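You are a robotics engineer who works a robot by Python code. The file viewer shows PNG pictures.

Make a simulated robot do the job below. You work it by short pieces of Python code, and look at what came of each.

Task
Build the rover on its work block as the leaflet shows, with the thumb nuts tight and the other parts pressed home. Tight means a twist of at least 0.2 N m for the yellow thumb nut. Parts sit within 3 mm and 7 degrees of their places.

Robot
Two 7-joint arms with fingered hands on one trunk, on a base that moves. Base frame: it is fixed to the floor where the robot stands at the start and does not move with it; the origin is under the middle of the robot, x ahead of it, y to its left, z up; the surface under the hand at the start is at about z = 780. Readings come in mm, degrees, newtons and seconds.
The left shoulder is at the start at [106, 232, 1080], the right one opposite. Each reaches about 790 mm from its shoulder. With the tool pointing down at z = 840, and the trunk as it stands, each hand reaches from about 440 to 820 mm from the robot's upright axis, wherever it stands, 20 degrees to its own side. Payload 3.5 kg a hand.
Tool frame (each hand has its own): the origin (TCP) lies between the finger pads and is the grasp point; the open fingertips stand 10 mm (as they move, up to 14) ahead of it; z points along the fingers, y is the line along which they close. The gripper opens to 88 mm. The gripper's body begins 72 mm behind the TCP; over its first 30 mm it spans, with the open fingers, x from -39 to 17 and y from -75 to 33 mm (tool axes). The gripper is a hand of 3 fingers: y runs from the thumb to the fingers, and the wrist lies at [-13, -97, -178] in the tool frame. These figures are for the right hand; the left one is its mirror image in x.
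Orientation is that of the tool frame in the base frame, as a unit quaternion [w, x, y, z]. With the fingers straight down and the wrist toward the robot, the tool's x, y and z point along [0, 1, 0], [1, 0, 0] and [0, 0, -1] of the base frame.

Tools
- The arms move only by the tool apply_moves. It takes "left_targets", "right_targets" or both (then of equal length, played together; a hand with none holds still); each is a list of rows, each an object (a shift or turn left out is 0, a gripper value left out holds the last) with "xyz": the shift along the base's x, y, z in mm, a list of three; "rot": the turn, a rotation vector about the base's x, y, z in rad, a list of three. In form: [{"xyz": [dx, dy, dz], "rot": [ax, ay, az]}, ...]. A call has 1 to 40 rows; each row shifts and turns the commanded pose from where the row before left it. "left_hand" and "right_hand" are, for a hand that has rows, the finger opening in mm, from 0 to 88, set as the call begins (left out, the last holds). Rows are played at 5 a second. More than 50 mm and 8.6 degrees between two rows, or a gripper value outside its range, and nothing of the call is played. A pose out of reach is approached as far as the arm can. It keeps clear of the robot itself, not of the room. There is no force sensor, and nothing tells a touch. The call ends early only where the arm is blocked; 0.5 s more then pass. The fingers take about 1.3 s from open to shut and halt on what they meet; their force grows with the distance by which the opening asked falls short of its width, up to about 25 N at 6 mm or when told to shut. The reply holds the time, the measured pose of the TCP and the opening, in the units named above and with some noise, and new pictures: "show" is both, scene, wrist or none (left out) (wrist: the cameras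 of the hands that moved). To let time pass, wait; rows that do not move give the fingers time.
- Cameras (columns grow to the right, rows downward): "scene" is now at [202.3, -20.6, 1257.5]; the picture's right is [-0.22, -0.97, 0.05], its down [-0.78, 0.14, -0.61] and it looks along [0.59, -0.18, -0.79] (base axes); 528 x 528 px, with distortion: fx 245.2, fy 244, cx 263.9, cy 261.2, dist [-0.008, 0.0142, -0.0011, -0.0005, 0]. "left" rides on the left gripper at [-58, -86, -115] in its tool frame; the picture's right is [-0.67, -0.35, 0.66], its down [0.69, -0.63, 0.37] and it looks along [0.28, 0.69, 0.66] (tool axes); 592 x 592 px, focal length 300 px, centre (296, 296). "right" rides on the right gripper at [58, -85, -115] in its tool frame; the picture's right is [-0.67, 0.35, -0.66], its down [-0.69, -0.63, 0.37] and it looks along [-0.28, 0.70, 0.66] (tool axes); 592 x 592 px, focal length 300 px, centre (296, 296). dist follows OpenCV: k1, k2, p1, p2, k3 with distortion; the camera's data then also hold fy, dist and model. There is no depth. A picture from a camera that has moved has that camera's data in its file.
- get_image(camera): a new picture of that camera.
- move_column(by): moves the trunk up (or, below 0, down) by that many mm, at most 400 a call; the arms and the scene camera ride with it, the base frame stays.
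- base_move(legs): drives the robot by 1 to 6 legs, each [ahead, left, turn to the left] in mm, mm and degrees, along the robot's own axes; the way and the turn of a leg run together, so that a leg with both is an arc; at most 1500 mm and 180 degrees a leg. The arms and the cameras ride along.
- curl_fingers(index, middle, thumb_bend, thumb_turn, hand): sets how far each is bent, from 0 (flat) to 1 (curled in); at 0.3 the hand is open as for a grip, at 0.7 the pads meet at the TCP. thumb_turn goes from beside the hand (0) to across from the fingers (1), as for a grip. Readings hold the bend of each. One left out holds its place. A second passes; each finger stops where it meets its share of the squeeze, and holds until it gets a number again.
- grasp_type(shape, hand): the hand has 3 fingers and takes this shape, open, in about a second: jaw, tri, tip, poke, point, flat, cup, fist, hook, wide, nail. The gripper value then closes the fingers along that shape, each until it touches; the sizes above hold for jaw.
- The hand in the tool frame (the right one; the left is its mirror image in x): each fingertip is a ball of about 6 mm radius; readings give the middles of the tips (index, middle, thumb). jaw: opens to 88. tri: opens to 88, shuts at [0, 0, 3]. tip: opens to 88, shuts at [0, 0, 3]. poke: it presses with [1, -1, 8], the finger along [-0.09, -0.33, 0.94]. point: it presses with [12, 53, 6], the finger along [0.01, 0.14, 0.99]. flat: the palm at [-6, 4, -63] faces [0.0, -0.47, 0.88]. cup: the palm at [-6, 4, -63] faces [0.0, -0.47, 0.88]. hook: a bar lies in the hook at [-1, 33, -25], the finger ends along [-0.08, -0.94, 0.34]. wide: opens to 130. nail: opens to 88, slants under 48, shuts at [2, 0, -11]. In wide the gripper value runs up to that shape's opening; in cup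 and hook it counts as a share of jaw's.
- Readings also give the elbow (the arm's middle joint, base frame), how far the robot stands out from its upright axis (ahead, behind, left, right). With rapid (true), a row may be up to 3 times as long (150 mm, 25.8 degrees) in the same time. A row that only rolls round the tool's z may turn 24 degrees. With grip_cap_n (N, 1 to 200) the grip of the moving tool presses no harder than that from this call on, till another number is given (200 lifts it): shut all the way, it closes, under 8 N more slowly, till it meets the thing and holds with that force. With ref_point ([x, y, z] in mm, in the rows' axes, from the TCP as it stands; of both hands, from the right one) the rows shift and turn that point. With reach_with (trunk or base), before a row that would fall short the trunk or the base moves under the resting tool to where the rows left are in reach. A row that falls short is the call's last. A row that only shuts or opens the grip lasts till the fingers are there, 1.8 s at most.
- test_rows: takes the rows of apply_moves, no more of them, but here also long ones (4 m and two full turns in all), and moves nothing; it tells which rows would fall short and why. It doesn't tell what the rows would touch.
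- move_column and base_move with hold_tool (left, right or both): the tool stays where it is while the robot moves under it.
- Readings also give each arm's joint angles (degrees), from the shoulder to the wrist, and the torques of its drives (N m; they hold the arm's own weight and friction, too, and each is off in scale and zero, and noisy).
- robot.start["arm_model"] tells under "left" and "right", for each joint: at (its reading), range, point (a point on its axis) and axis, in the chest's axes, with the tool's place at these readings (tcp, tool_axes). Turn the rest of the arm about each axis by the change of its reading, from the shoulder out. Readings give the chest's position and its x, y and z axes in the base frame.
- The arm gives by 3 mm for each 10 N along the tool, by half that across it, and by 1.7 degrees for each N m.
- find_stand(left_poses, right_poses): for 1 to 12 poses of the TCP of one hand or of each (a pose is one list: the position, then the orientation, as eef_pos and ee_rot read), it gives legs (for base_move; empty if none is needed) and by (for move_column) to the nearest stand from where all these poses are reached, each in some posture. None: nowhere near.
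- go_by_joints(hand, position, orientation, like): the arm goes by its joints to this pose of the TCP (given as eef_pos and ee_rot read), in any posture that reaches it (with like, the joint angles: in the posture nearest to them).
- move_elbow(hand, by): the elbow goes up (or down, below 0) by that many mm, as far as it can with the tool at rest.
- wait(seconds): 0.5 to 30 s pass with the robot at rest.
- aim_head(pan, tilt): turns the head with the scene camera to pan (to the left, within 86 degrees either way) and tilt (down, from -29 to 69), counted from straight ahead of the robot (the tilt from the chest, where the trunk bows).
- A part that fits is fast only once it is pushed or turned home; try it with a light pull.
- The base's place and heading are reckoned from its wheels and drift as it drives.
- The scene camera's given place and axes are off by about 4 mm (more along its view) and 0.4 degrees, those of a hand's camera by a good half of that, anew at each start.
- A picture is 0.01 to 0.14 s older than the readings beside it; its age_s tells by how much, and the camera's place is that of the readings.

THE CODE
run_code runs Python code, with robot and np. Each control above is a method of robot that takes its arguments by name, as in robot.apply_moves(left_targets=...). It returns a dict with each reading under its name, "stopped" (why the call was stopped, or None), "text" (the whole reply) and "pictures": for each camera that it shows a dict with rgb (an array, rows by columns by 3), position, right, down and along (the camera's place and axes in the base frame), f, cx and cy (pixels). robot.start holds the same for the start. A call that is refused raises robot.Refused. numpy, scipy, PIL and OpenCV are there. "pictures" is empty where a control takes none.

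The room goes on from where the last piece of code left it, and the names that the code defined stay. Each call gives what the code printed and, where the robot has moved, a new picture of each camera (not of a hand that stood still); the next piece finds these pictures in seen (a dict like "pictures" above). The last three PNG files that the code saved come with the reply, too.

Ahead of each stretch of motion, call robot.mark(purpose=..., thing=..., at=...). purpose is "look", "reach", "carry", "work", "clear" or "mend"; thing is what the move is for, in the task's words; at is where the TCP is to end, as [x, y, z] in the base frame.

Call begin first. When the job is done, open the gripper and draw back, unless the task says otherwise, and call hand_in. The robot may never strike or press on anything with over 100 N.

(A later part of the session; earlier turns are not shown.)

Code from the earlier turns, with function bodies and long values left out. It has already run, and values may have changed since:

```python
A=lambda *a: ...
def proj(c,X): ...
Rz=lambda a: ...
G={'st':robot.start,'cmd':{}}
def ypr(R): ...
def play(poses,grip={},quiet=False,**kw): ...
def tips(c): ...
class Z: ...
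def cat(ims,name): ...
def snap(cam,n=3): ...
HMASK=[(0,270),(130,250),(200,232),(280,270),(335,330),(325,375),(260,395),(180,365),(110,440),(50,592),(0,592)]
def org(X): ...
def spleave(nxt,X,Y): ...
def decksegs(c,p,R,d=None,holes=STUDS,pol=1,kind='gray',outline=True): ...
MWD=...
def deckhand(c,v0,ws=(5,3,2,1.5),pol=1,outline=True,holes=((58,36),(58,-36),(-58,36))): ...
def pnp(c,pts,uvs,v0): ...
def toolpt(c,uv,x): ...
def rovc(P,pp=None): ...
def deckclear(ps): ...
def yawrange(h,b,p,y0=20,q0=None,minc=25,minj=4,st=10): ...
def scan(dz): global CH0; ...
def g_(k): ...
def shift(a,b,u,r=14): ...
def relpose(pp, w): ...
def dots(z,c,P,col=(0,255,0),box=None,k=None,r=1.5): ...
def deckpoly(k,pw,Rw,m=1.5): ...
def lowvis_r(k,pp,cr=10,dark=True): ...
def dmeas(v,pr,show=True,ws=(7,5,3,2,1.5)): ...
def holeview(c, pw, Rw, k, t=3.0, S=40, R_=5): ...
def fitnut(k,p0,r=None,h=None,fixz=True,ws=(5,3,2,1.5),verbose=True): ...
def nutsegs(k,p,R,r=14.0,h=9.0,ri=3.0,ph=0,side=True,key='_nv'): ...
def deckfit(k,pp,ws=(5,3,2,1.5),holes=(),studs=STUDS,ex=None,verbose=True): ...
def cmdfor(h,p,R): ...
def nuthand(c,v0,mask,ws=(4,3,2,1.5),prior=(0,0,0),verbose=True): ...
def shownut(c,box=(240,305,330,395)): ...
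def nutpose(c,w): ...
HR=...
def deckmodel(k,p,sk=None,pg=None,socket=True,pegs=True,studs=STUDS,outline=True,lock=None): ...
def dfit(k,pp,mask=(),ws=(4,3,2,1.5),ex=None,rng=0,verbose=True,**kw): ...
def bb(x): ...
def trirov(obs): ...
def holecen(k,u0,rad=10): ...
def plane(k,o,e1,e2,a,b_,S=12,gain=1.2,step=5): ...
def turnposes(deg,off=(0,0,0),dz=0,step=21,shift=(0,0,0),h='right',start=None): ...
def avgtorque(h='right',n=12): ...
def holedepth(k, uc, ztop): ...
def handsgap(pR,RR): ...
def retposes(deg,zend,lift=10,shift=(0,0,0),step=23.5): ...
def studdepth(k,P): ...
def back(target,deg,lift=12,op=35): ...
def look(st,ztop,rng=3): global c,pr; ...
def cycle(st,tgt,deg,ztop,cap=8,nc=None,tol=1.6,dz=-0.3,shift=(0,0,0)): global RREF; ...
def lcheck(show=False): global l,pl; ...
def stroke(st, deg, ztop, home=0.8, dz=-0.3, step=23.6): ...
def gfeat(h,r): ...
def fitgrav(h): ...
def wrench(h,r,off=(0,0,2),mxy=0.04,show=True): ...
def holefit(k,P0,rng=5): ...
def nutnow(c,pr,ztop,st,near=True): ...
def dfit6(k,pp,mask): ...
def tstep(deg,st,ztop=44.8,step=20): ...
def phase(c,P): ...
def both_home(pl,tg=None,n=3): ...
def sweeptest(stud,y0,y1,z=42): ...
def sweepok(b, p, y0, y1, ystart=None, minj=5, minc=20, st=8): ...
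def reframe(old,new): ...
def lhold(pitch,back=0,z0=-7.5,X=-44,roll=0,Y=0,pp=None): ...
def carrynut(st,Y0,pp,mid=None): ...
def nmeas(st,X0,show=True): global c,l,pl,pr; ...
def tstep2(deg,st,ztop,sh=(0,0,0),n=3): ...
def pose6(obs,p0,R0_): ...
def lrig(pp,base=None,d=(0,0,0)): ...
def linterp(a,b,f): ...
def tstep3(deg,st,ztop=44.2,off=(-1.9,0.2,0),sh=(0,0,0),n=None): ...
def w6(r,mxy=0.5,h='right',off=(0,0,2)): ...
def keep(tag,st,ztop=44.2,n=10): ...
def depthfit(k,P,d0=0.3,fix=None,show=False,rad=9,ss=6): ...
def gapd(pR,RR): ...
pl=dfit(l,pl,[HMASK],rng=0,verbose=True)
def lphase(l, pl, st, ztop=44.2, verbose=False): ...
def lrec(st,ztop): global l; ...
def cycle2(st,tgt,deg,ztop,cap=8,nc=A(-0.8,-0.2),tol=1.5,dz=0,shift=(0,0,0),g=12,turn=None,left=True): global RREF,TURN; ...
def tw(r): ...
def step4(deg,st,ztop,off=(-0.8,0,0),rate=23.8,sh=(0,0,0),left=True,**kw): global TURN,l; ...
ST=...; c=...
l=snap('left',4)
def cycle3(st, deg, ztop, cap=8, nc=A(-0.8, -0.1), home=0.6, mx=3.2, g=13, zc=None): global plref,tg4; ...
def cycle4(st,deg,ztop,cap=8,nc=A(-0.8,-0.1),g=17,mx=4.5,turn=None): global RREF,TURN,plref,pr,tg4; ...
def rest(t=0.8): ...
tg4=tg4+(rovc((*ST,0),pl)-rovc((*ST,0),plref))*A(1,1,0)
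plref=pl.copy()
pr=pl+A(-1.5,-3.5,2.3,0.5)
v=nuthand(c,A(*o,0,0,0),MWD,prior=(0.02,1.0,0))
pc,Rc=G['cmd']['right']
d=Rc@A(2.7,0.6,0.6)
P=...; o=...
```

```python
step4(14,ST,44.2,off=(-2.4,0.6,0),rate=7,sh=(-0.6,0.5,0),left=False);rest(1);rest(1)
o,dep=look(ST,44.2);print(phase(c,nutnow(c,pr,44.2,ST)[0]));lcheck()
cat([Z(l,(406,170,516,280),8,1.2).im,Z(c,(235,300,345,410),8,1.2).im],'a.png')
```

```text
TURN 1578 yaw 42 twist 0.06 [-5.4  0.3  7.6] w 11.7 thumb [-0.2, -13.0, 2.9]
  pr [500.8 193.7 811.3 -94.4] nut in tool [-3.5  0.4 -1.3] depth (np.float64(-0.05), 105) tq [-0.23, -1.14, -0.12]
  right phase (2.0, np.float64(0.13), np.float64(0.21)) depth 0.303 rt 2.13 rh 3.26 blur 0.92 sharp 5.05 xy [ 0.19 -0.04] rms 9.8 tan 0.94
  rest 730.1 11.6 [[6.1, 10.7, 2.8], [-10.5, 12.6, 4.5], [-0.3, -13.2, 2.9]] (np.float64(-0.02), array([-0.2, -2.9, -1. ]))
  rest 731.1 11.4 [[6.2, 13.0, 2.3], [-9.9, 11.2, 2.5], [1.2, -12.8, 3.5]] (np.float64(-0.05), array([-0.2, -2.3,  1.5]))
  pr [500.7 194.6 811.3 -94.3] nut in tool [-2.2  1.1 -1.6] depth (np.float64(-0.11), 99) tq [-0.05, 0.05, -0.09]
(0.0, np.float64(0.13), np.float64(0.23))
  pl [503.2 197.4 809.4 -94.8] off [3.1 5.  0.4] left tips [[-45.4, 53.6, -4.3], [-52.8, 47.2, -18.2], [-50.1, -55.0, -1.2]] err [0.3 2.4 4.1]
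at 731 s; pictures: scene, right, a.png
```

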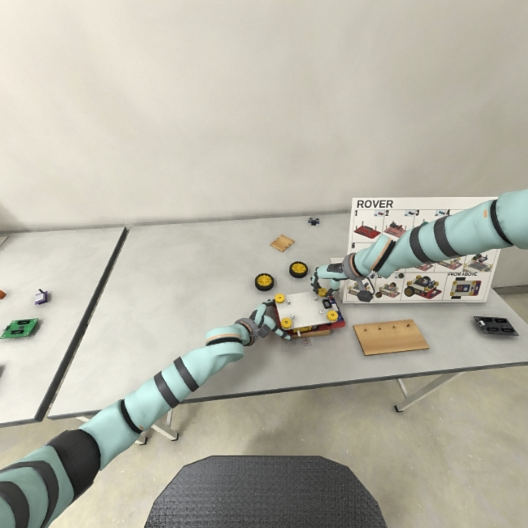

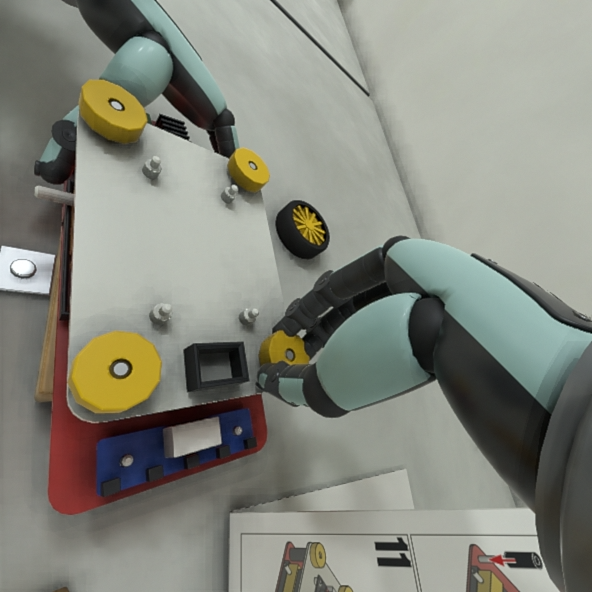

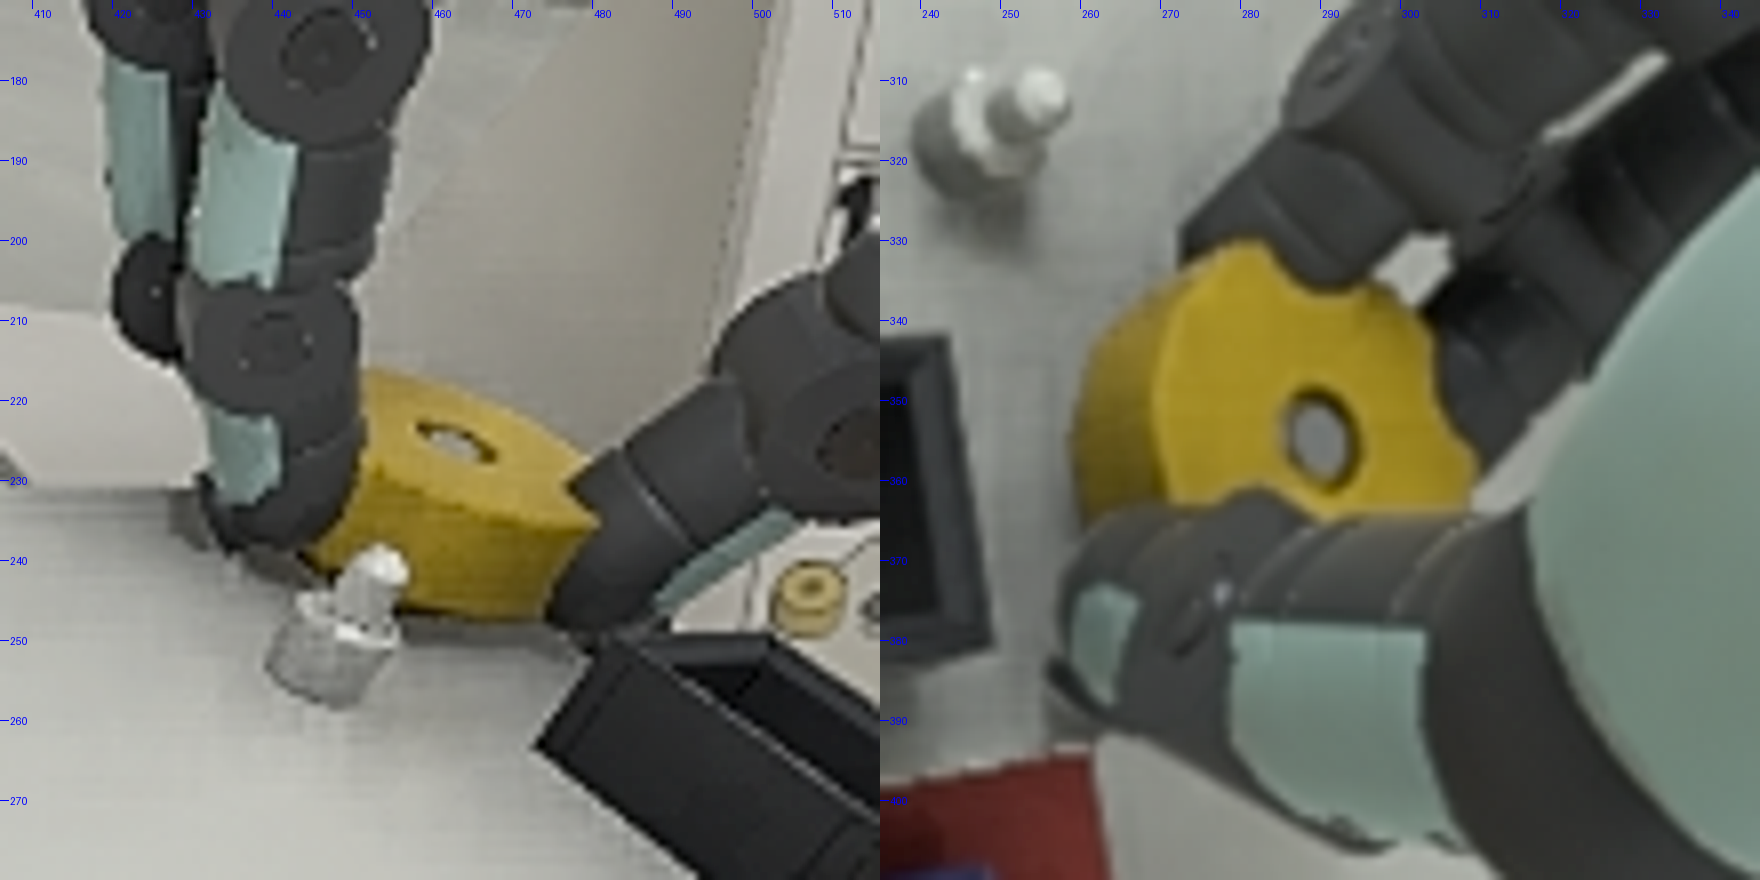

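```python
r=play({'right':[G['cmd']['right']]},{'right':31},grip_cap_n=7);print(tw(r))
o,dep=look(ST,44.2);P=nutnow(c,pr,44.2,ST)[0];v=nuthand(c,A(*o,0,0,0),MWD,prior=(0.02,1.0,0));print(v[:3]-A(0.5,-0.7,-1.0),phase(c,P),proj(c,P));depthfit(c,P,d0=0.5,fix=(2.13,3.26),rad=8);lcheck()
cat([Z(l,(406,170,516,280),8,1.2).im,Z(c,(235,300,345,410),8,1.2).im],'a.png')
```

```text
t=732.5 right p=[531.2 135.  852.5] ypr=[42.6  0.   0.2] err=[ 1.4  0.5 -0.7] rerr=[0.1 0.4 0.4] w=29.1 q=[103, 48, -133, 89, 12, 10, 87] stop=None
(np.float64(-0.01), array([-1.3, -2.9, -0.7]))
  pr [501.3 193.6 810.5 -94.2] nut in tool [-1.9  1.1 -2.2] depth (np.float64(0.0), 119) tq [0.03, -0.17, -0.08]
nut in hand [-1.57  0.72 -2.89 -0.39 -0.18 30.53] score 0.47 n 58
[-2.07  1.42 -1.89] (1.0, np.float64(0.07), np.float64(0.2)) [290.34 354.29]
depth 0.164 rt 2.13 rh 3.26 blur 0.65 sharp 0.93 xy [ 0.17 -0.1 ] rms 3.9 tan 0.94
  pl [501.8 197.3 808.8 -94.8] off [ 3.4  3.6 -0.2] left tips [[-44.6, 52.6, -4.2], [-51.0, 48.0, -17.2], [-50.1, -55.0, -1.0]] err [-1.1  2.3  3.6]
at 733 s; pictures: scene, right, a.png
```

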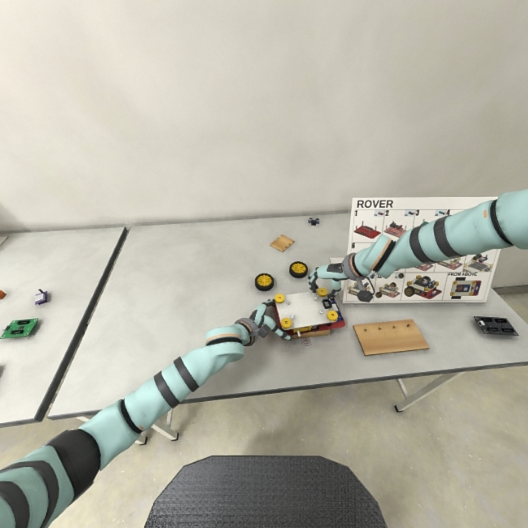

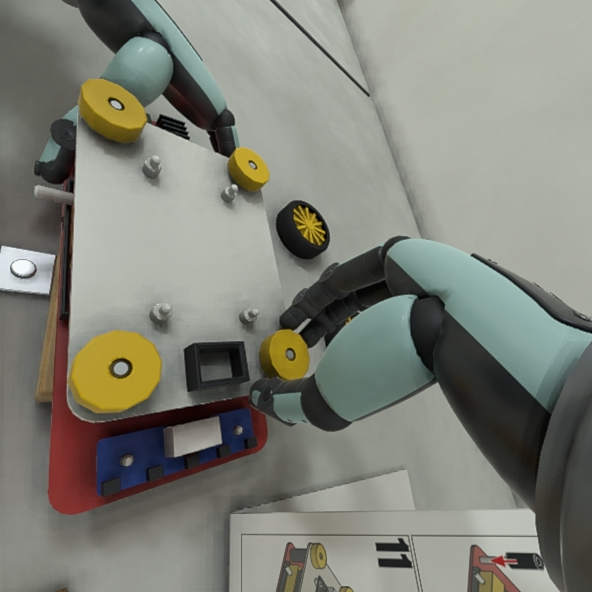

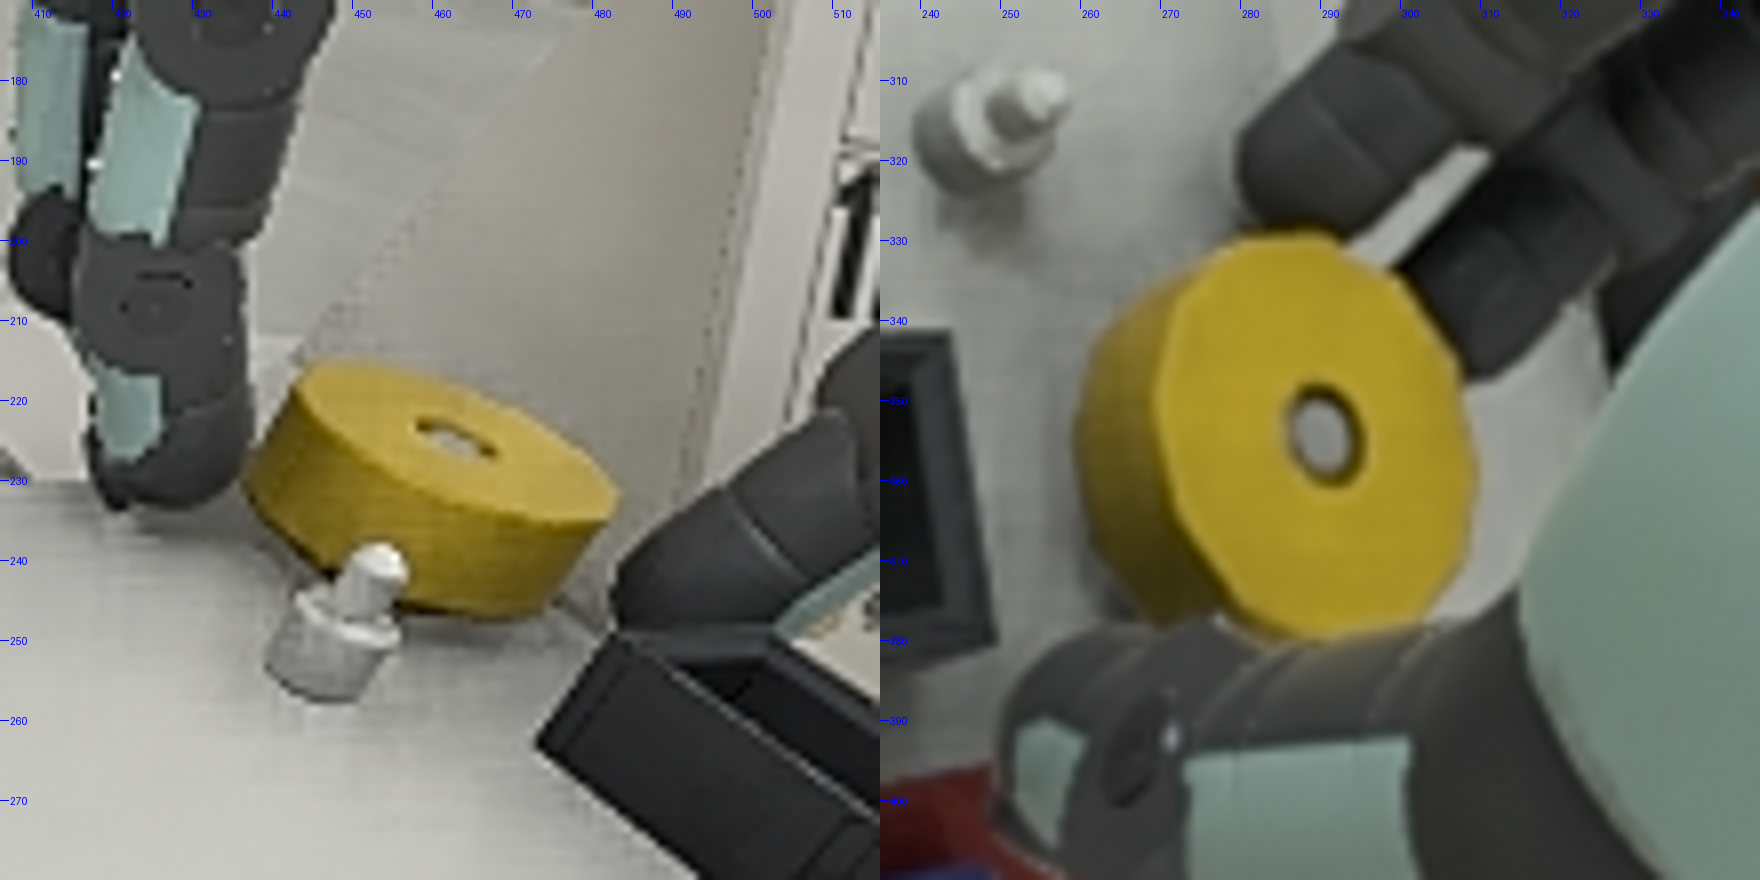

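```python
pc,Rc=G['cmd']['right'];d=Rc@A(-0.8,0.7,0)
r=play({'right':[(pc+d,Rc)]*4},{'right':12},grip_cap_n=7,quiet=True);print(r['t'],r['right_gripper_width'],r['right_fingertips'],tw(r))
RREF=play({'right':[(pc+d,Rc)]*5},grip_cap_n=17,quiet=True)
o,dep=look(ST,44.2);P=nutnow(c,pr,44.2,ST)[0];print(RREF['t'],tw(RREF),RREF['right_gripper_width'],RREF['right_fingertips'],phase(c,P),proj(c,P))
```

```text
733.8 14.8 [[5.1, 16.5, 4.3], [-8.2, 15.5, 4.3], [-1.3, -19.1, 3.2]] (np.float64(0.01), array([-0.6, -3.5,  1.5]))
  pr [501.1 193.5 811.  -94.1] nut in tool [-0.3 -0.3 -1.3] depth (np.float64(-0.05), 106) tq [-0.05, -0.06, -0.07]
735.3 (np.float64(0.01), array([-0.4, -3.7,  1.1])) 15.3 [[5.8, 15.6, 4.3], [-9.3, 13.1, 4.4], [0.5, -18.4, 3.2]] (2.0, np.float64(0.07), np.float64(0.18)) [285.94 354.88]
at 735 s; pictures: scene, right
```

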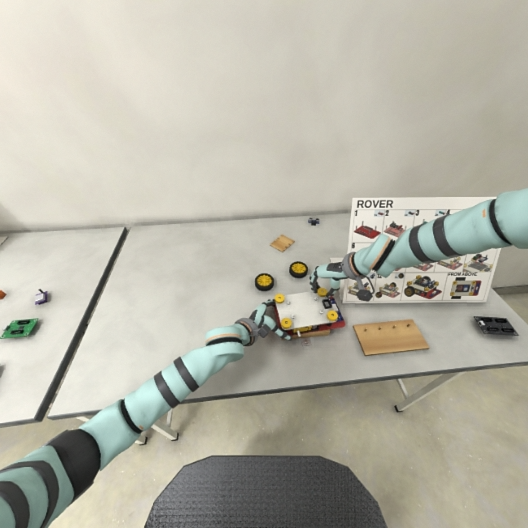

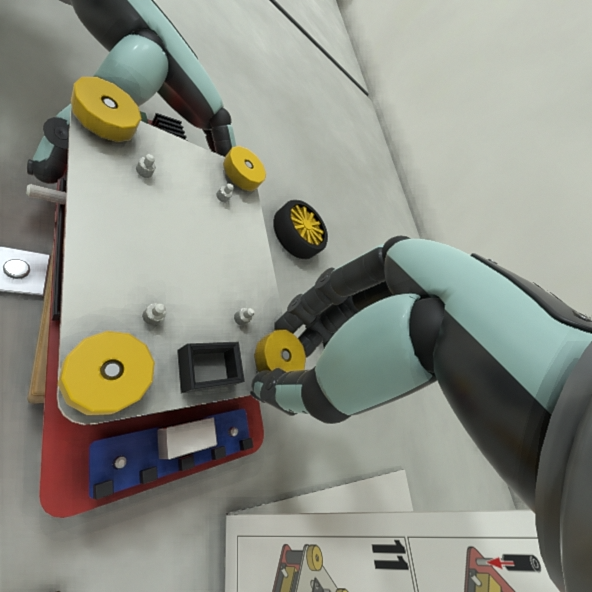

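```python
pc,Rc=G['cmd']['right'];print(pc);d=Rc@A(0.5,-0.3,-1.1)
r=play({'right':[(pc,Rc),(pc,Rc),(pc+d,Rc)]},{'right':30},grip_cap_n=7,quiet=True);o,dep=look(ST,44.2)
r=play({'right':[(pc+d,Rc)]*4},{'right':12},grip_cap_n=7,quiet=True);print(r['t'],r['right_gripper_width'],r['right_fingertips'],tw(r))
RREF=play({'right':[(pc+d,Rc)]*5},grip_cap_n=17,quiet=True)
o,dep=look(ST,44.2);P=nutnow(c,pr,44.2,ST)[0];print(RREF['t'],tw(RREF),RREF['right_gripper_width'],RREF['right_fingertips'],phase(c,P),proj(c,P))
```

```text
[530.91 134.38 853.21]
  pr [499.8 193.8 810.2 -94.2] nut in tool [-1.5  0.2 -1.3] depth (np.float64(-0.05), 134) tq [0.18, 0.0, 0.02]
738.4 19.4 [[4.8, 15.3, 3.9], [-8.5, 14.2, 2.0], [-0.4, -18.1, 2.7]] (np.float64(-0.01), array([-1.2, -4. , -3.5]))
  pr [499.9 193.7 810.3 -94.2] nut in tool [-1.9  0.1 -1.3] depth (np.float64(-0.05), 110) tq [0.04, -0.37, -0.09]
739.6 (np.float64(-0.02), array([-3. , -3. , -3.5])) 17.0 [[4.8, 13.0, 3.7], [-8.5, 14.2, 2.0], [-0.1, -15.9, 2.2]] (2.0, np.float64(0.11), np.float64(0.18)) [288.41 356.32]
at 740 s; pictures: scene
```

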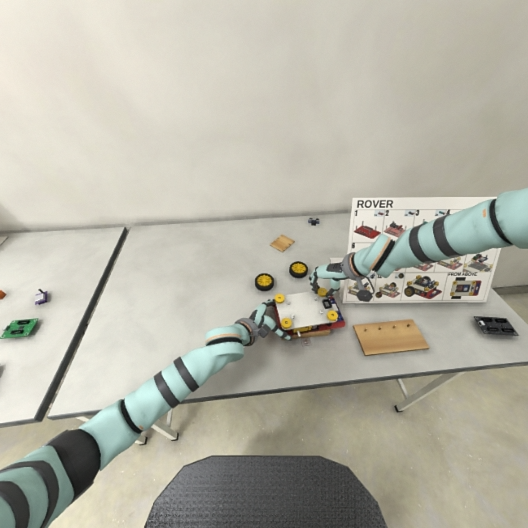

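```python
step4(16,ST,44.2,off=(-1.6,0.2,0),rate=8,left=False);rest(1);rest(1)
o,dep=look(ST,44.2);print(phase(c,nutnow(c,pr,44.2,ST)[0]))
```

```text
TURN 1594 yaw 26 twist 0.11 [-5.7 -3.1 -3.4] w 15.6 thumb [-3.6, -15.9, 1.9]
  pr [500.9 192.8 810.8 -94.3] nut in tool [-3.   0.4 -1.1] depth (np.float64(-0.05), 107) tq [0.01, -0.94, -0.04]
  right phase (18.0, np.float64(0.09), np.float64(0.21)) depth 0.013 rt 2.13 rh 3.26 blur 0.72 sharp 0.77 xy [ 0.1 -0.2] rms 4.4 tan 0.94
  rest 741.5 15.2 [[6.9, 13.8, 3.5], [-10.6, 14.1, 3.4], [-2.2, -15.8, 2.0]] (np.float64(0.08), array([-1.8, -3.2, -4.4]))
  rest 742.5 15.3 [[6.2, 14.1, 4.5], [-10.6, 14.1, 3.4], [-0.9, -16.1, 2.0]] (np.float64(0.14), array([-0.7, -3.9, -5.1]))
  pr [501.3 193.4 810.2 -94.4] nut in tool [-1.5  0.6 -0.7] depth (np.float64(0.0), 109) tq [0.17, 0.07, 0.08]
(17.0, np.float64(0.09), np.float64(0.2))
at 742 s; pictures: scene, right
```

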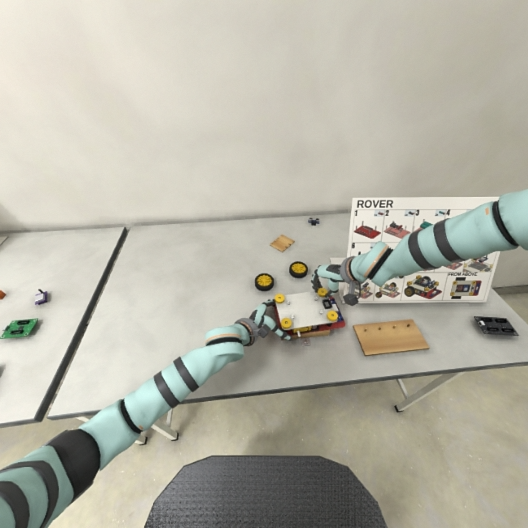

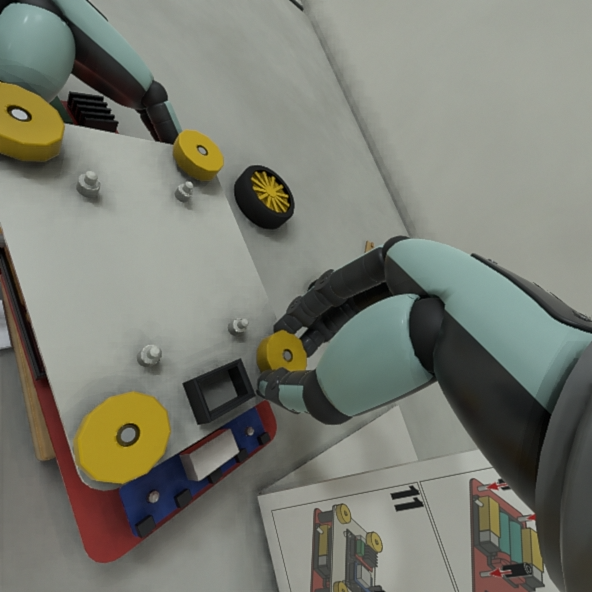

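```python
step4(12,ST,44.2,off=(-1.5,0.3,0),rate=6,sh=(0,0.3,0.5),left=False);t_,F=rest(1)
if abs(F[0])<7:
    step4(12,ST,44.2,off=(-1.5,0.3,0),rate=6,left=False);t_,F=rest(1)
lcheck()
```

```text
TURN 1606 yaw 14 twist 0.23 [ 1.  -1.7 -2.6] w 15.7 thumb [-2.9, -16.1, 2.5]
  pr [499.6 193.5 811.3 -94.3] nut in tool [-1.7  0.4 -1.1] depth (np.float64(0.0), 103) tq [0.08, 0.34, 0.21]
  right phase (28.0, np.float64(0.12), np.float64(0.21)) depth 0.234 rt 2.13 rh 3.26 blur 0.69 sharp 0.81 xy [ 0.12 -0.15] rms 4.2 tan 0.92
  rest 744.3 15.6 [[4.6, 14.1, 4.1], [-9.1, 14.0, 2.5], [-2.9, -16.1, 2.5]] (np.float64(0.28), array([ 1. , -4.6, -3.7]))
TURN 1618 yaw 2 twist 0.08 [ 1.7 -3.3 -3.9] w 13.2 thumb [-4.7, -13.1, 1.4]
  pr [500.4 193.6 810.7 -94.4] nut in tool [-1.2  0.3 -1.4] depth (np.float64(-0.16), 101) tq [-0.13, 0.5, 0.1]
  right phase (8.0, np.float64(0.12), np.float64(0.2)) depth 0.084 rt 2.13 rh 3.26 blur 0.65 sharp 0.41 xy [ 0.12 -0.26] rms 4.4 tan 0.92
  rest 746.1 13.7 [[5.0, 11.7, 3.8], [-10.4, 12.9, 3.7], [-3.3, -14.5, 1.6]] (np.float64(0.1), array([ 2.1, -1.2, -1.9]))
  pl [501.6 197.7 809.  -95. ] off [ 3.   3.3 -0. ] left tips [[-44.2, 52.7, -4.3], [-50.0, 46.6, -17.5], [-49.6, -54.8, -1.2]] err [-1.   2.3  3.7]
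at 746 s; pictures: scene, right
```

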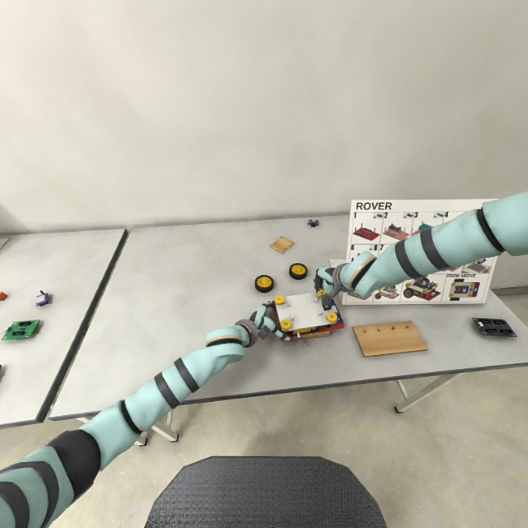

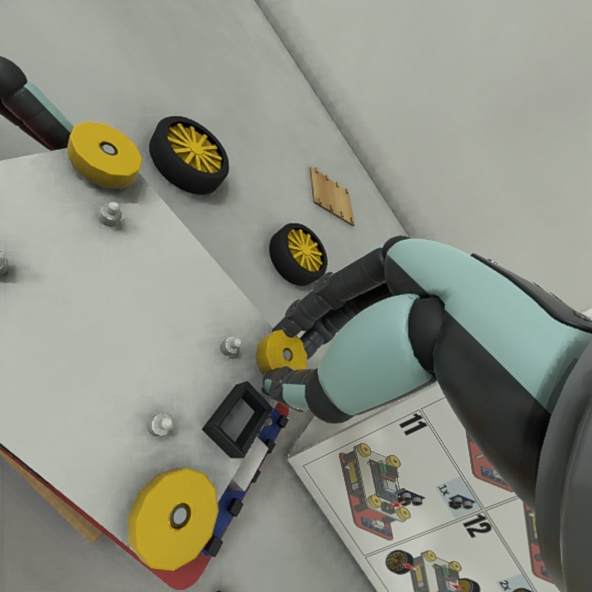

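```python
rest(1);rest(1)
o,dep=look(ST,44.2);P=nutnow(c,pr,44.2,ST)[0];print(phase(c,P),proj(c,P));l=snap('left',5)
cat([Z(l,(406,170,516,280),8,1.2).im,Z(c,(235,300,345,410),8,1.2).im],'a.png')
```

```text
rest 747.1 13.6 [[5.0, 11.7, 3.8], [-8.9, 12.3, 2.3], [1.8, -12.5, 1.5]] (np.float64(0.05), array([1.1, 0.8, 0.5]))
  rest 748.1 13.6 [[5.0, 11.7, 3.8], [-8.9, 12.5, 1.9], [1.0, -13.5, 2.4]] (np.float64(0.02), array([-1.6,  0.4, -0.3]))
  pr [500.  194.2 810.8 -94.2] nut in tool [-2.2  0.2 -1.1] depth (np.float64(-0.05), 97) tq [-0.21, -0.32, -0.02]
(7.0, np.float64(0.13), np.float64(0.23)) [288.67 356.65]
at 748 s; pictures: scene, a.png
```

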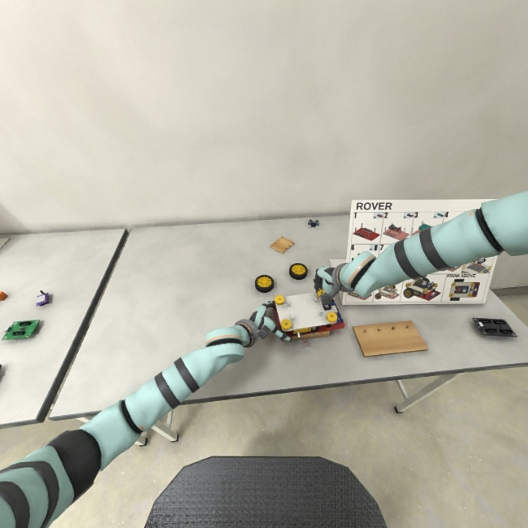

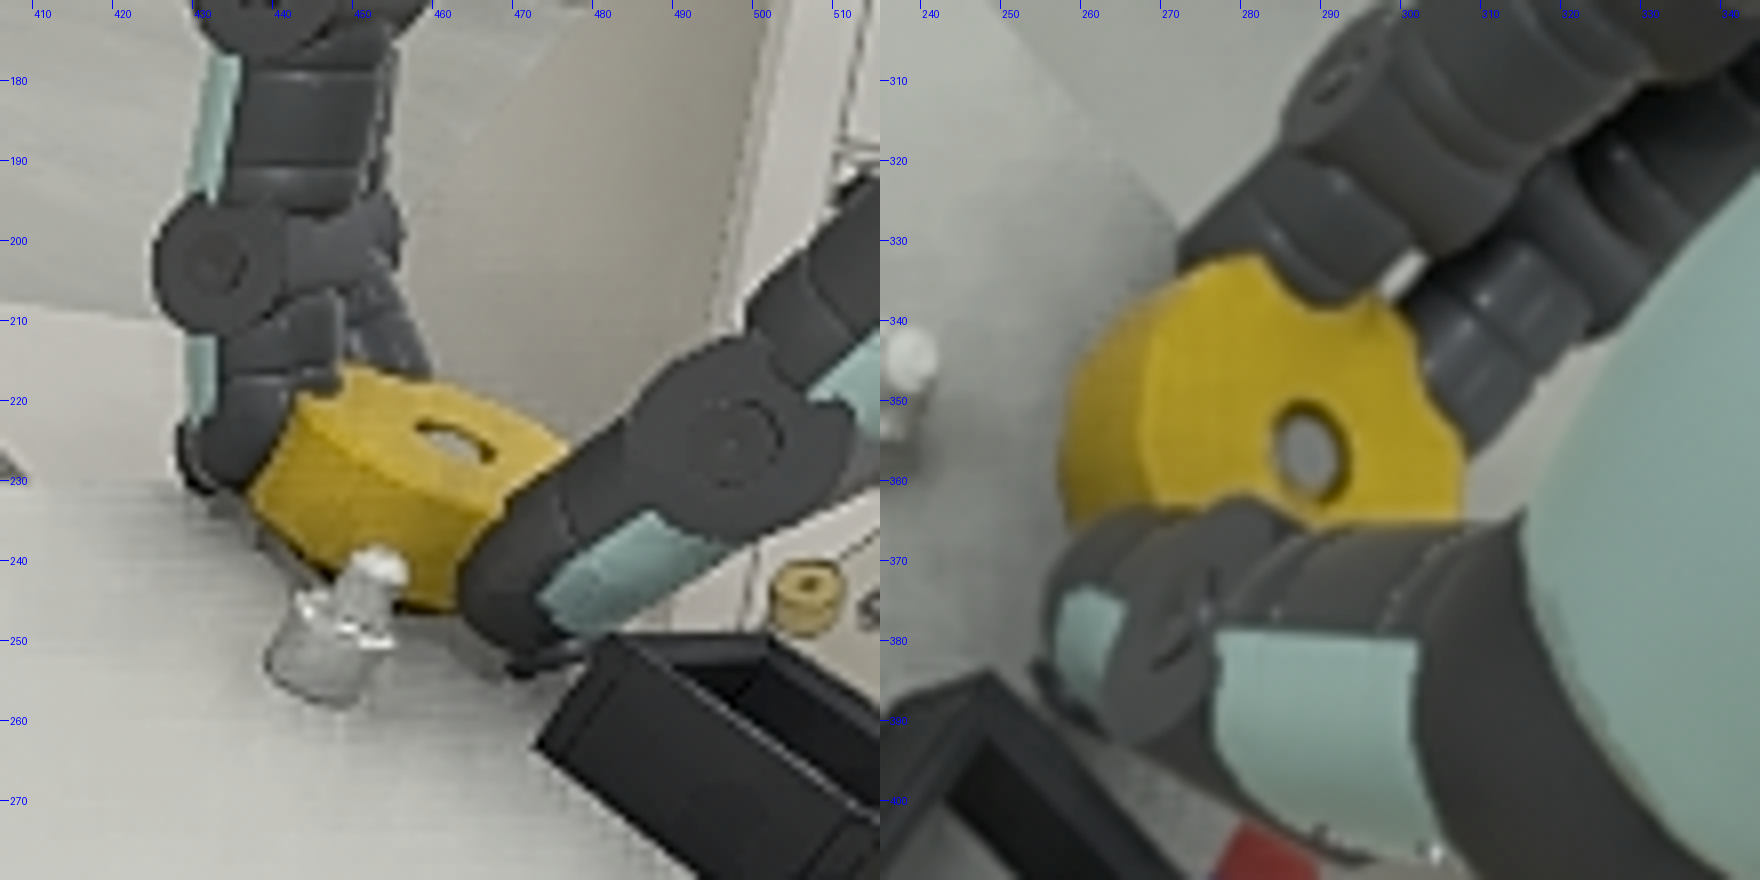

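```python
pc,Rc=G['cmd']['right'];print(pc);d=Rc@A(-0.3,1.6,0)
ps=[(pc,Rc),(pc+d,Rc),(pc+d,Rc)]+turnposes(32,off=(-1.5,-1.4,0),step=8,start=(pc+d,Rc))
r=play({'right':ps},{'right':25},grip_cap_n=7,quiet=True);print(r['right_gripper_width'],r['right_fingertips'],tw(r))
p_,R_=G['cmd']['right']
r=play({'right':turnposes(32,off=(-1.5,-1.4,0),step=8,shift=-(Rz(32)@R_)@A(-0.3,1.4,0)+A(0,0,-0.2))},{'right':31},quiet=True)
o,dep=look(ST,44.2,rng=4);P=nutnow(c,pr,44.2,ST)[0];v=nuthand(c,A(*o,0,0,0),MWD,prior=(0.02,1.0,0));print(v[:3]-A(0.5,-0.7,-1.0),phase(c,P),proj(c,P),tw(r),ypr(G['cmd']['right'][1]))
```

```text
[531.53 135.25 853.8 ]
23.2 [[7.0, 17.2, 4.7], [-9.2, 18.8, 3.8], [6.4, -16.1, 1.7]] (np.float64(-0.19), array([-9.4, -0.9,  1.6]))
  pr [502.7 189.1 811.8 -92.6] nut in tool [-5.9 -1.  -2. ] depth (np.float64(-0.05), 115) tq [-0.1, -0.27, -0.1]
nut in hand [-5.62 -1.25 -2.59 -0.12 -0.13  5.71] score 0.64 n 41
[-6.12 -0.55 -1.59] (5.0, np.float64(0.1), np.float64(0.2)) [293.96 362.89] (np.float64(-0.04), array([-1.8, -2. ,  0.9])) [66.24  0.28 -0.16]
at 752 s; pictures: scene, right
```

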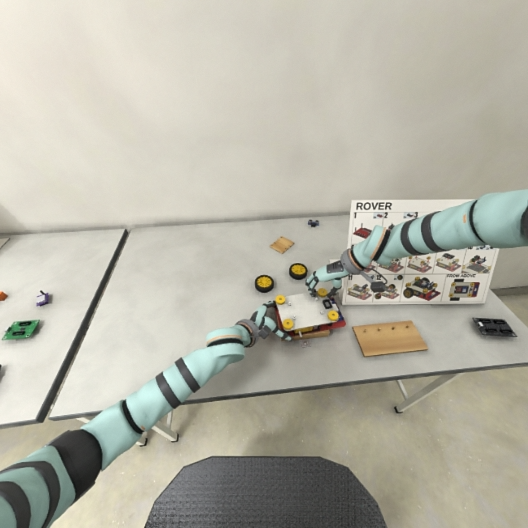

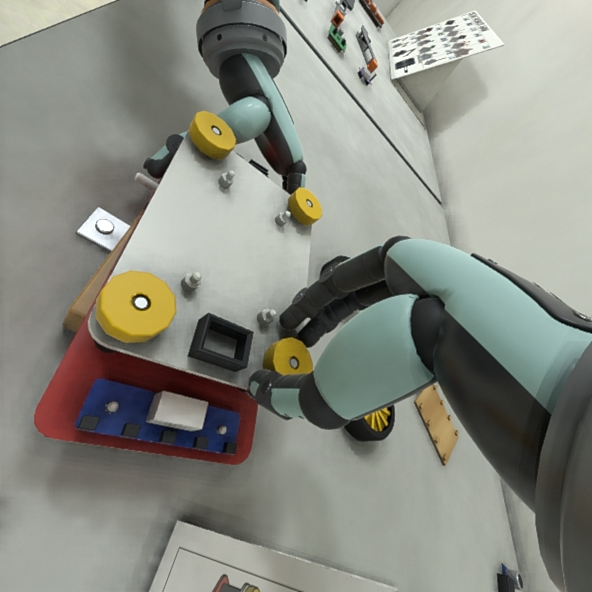

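```python
pl=pl+A(1.5,-2,0,1.6);lcheck()
pc,Rc=G['cmd']['right'];d=Rc@A(-4.5,-1.0,-0.2);print(pc)
r=play({'right':[(pc+d*0.5,Rc),(pc+d,Rc)]},quiet=True);o,dep=look(ST,44.2);print(tw(r),r['right_fingertips'])
Z(l,(230,200,592,520),2.8,1.2).save('a.png')
```

```text
pl [505.4 193.1 808.1 -93.1] off [ 7.   7.8 -0.9] left tips [[-45.8, 53.2, -4.2], [-51.6, 46.5, -17.7], [-53.2, -55.3, 0.7]] err [1.  0.8 2.9]
[530.15 134.18 853.6 ]
  pr [502.8 189.2 811.  -92.6] nut in tool [-0.8 -0.5 -2.1] depth (np.float64(0.05), 129) tq [0.09, -0.08, -0.09]
(np.float64(-0.03), array([-0.9, -2.9, -0.7])) [[6.2, 21.0, 4.2], [-8.7, 20.9, 2.7], [-0.3, -21.9, 1.4]]
at 753 s; pictures: scene, right, a.png
```

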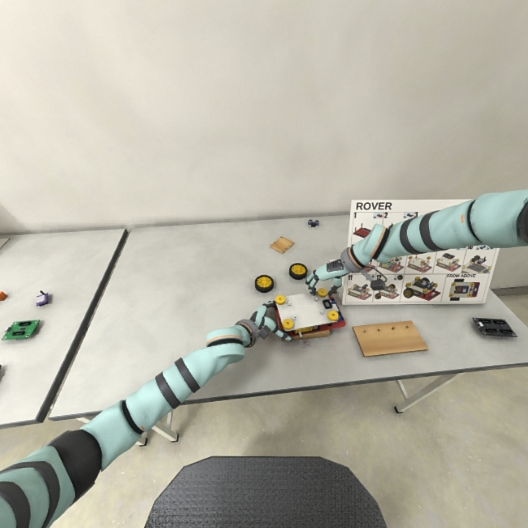

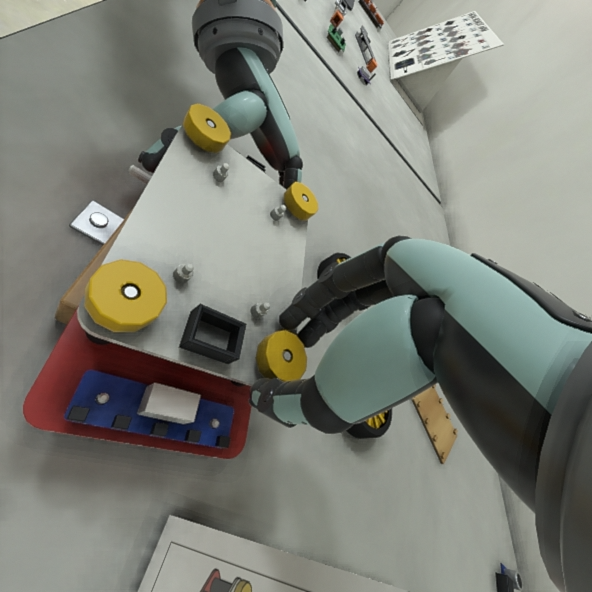

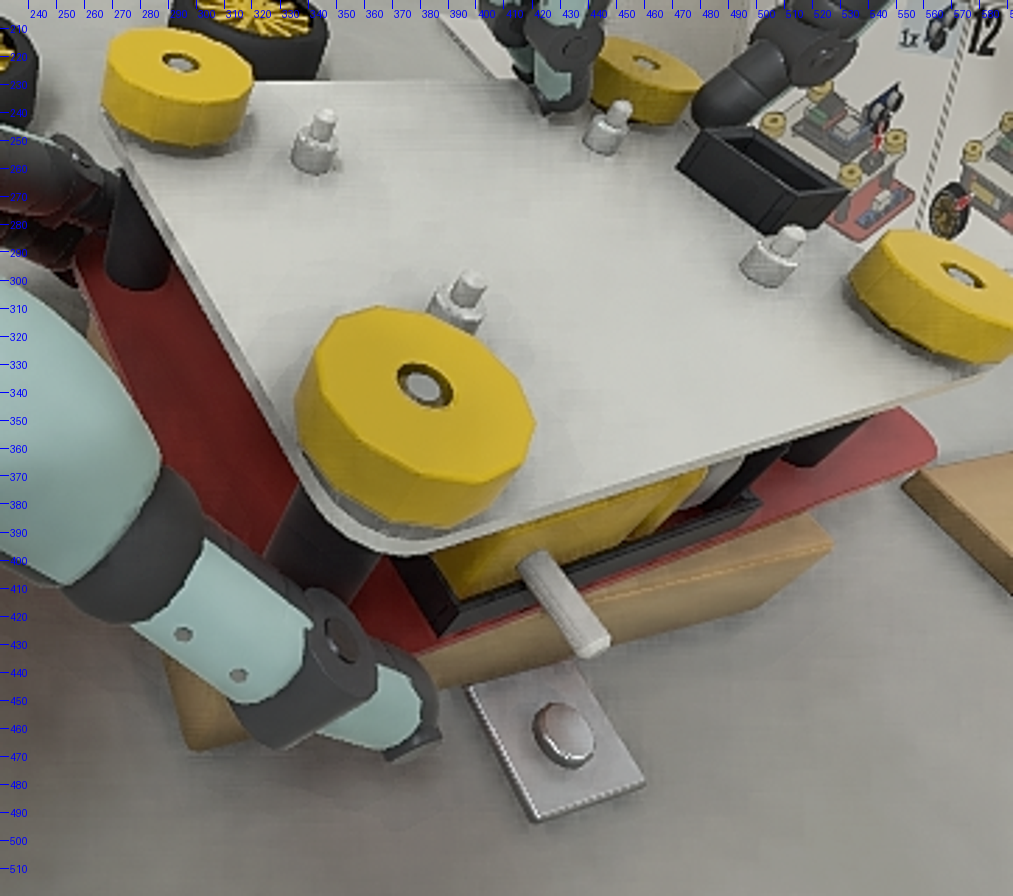

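```python
pc,Rc=G['cmd']['right'];d=Rc@A(0.2,-0.6,-0.4)
r=play({'right':[(pc+d,Rc)]*4},{'right':11.5},grip_cap_n=7,quiet=True);print(r['t'],r['right_gripper_width'],r['right_fingertips'],tw(r))
RREF=play({'right':[(pc+d,Rc)]*6},grip_cap_n=19,quiet=True)
o,dep=look(ST,44.2);P=nutnow(c,pr,44.2,ST)[0];print(RREF['t'],tw(RREF),RREF['right_gripper_width'],RREF['right_fingertips'],phase(c,P),proj(c,P))
if RREF['right_gripper_width']>15.5 and abs(o[0]+1.2)<1.6:
    step4(16,ST,44.2,off=(-1.3,0.2,0),rate=8,left=False);rest(1);rest(1)
    o,dep=look(ST,44.2);print(phase(c,nutnow(c,pr,44.2,ST)[0]))
```

```text
754.4 13.7 [[4.9, 11.6, 3.6], [-9.2, 9.9, 3.5], [-2.0, -14.8, 2.5]] (np.float64(-0.06), array([ 0.9, -3.1, -1.3]))
  pr [500.5 191.3 811.5 -93.9] nut in tool [ 1.3 -1.2 -1.4] depth (np.float64(0.11), 106) tq [-0.02, 0.1, -0.07]
756.1 (np.float64(-0.03), array([ 0.4, -3. ,  0.5])) 11.1 [[6.1, 11.4, 4.0], [-9.1, 10.8, 4.1], [-1.4, -16.0, 2.0]] (4.0, np.float64(0.08), np.float64(0.2)) [282.95 354.13]
at 756 s; pictures: scene, right
```

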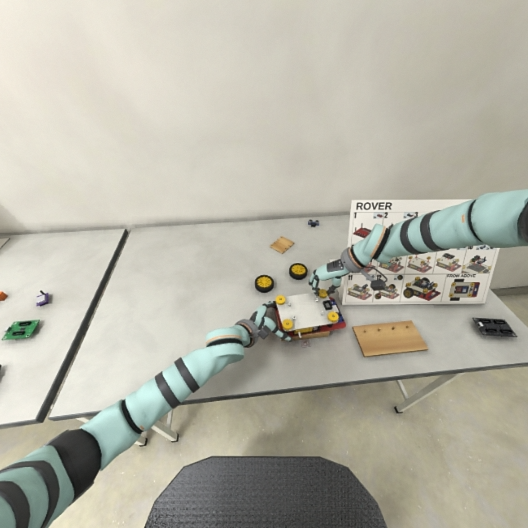

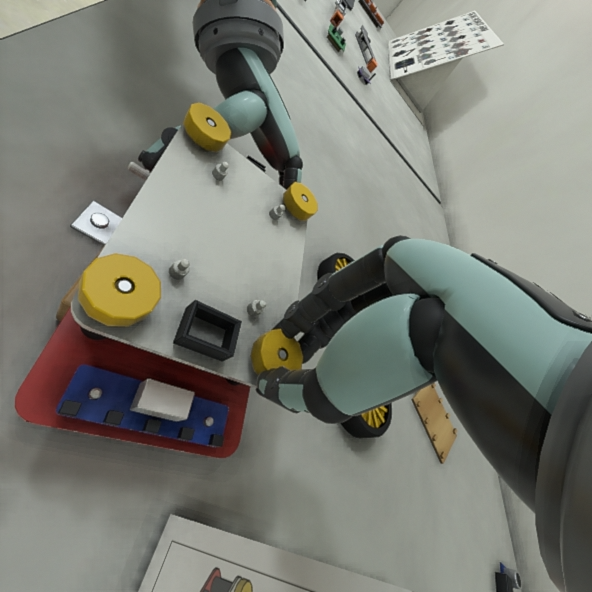

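```python
lcheck();l=snap('left',10);c=snap('right',8)
cat([Z(l,(400,190,490,270),10,1.4).im,Z(c,(240,315,330,405),9,1.4).im],'a.png')
print(((tips(c)-pr[:3])@Rz(pr[3])).round(1));print(dfit6(c,pr,HR).round(2),dfit6(l,pl,[HMASK]).round(2))
```

```text
pl [501.9 194.5 809.4 -94.4] off [6.2 4.2 0.4] left tips [[-45.6, 53.0, -3.4], [-52.7, 45.4, -18.9], [-52.1, -55.1, 0.6]] err [-1.1  2.   4.1]
[[42.9 36.  38.8]
 [48.6 50.1 38.7]
 [71.2 33.8 40.8]]
fit [500.68 191.3  811.43 -93.89  -0.06   0.34] n 78 / 98 med 0.14 sd [0.09 0.09 0.09 0.05 0.06 0.15]
fit [501.68 194.8  809.6  -94.35   0.08  -0.22] n 59 / 98 med 0.12 sd [0.18 0.28 0.19 0.05 0.1  0.14]
[500.68 191.3  811.43 -93.89  -0.06   0.34] [501.68 194.8  809.6  -94.35   0.08  -0.22]
at 756 s; pictures: a.png
```

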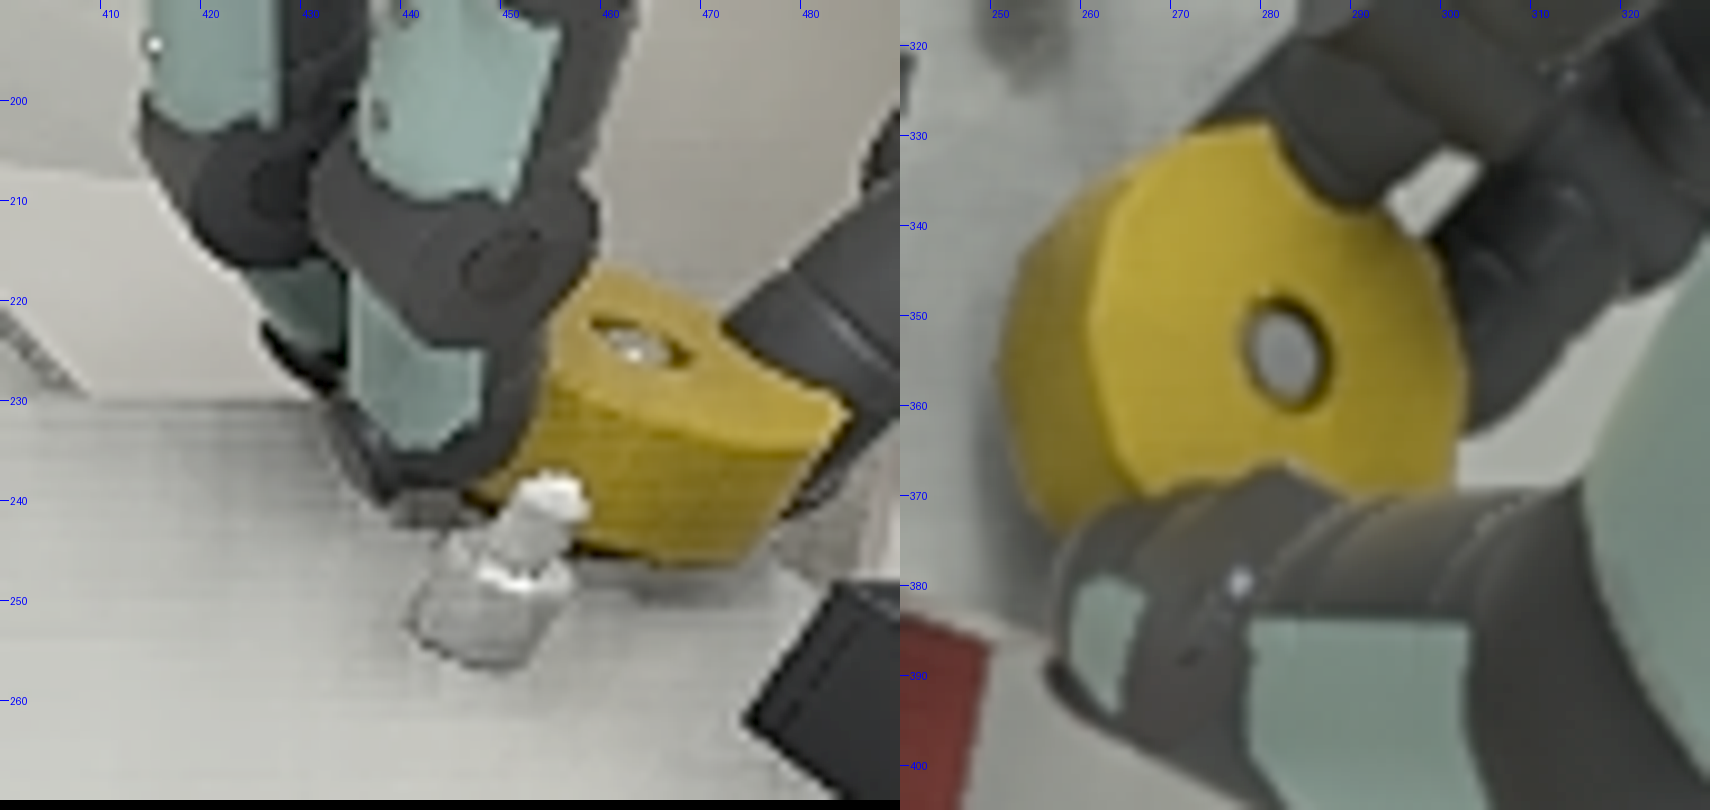

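```python
step4(16,ST,44.2,off=(0,-0.5,0),rate=8,sh=(1.0,-0.5,-1.1),left=False);rest(1);rest(1)
o,dep=look(ST,44.2);print(phase(c,nutnow(c,pr,44.2,ST)[0]));lcheck()
```

```text
TURN 1634 yaw 50 twist 0.0 [ 0.9 -5.6 -4.7] w 12.0 thumb [-1.7, -14.0, 1.4]
  pr [500.7 189.  810.9 -94.2] nut in tool [ 1.1 -0.4 -1.1] depth (np.float64(0.11), 106) tq [0.12, 0.31, -0.03]
  right phase (19.0, np.float64(0.1), np.float64(0.2)) depth 0.240 rt 2.13 rh 3.26 blur 0.75 sharp 1.66 xy [ 0.14 -0.21] rms 4.4 tan 0.90
  rest 757.9 9.8 [[5.5, 9.8, 3.7], [-9.6, 10.5, 2.6], [-1.8, -14.2, 3.7]] (np.float64(0.09), array([ 1.5, -4.1, -2.2]))
  rest 758.9 9.7 [[5.1, 11.1, 3.7], [-9.6, 10.5, 2.6], [-1.8, -14.2, 3.7]] (np.float64(0.05), array([ 1.8, -4.1, -2.4]))
  pr [500.5 189.2 810.8 -94.1] nut in tool [ 1.1 -0.8 -0.8] depth (np.float64(0.06), 103) tq [0.13, 0.43, 0.03]
(20.0, np.float64(0.11), np.float64(0.2))
  pl [501.6 194.7 809.5 -94.6] off [6.  3.9 0.5] left tips [[-45.7, 53.3, -3.4], [-52.7, 45.7, -19.0], [-51.9, -54.9, 0.6]] err [-1.   2.1  4.1]
at 759 s; pictures: scene, right
```

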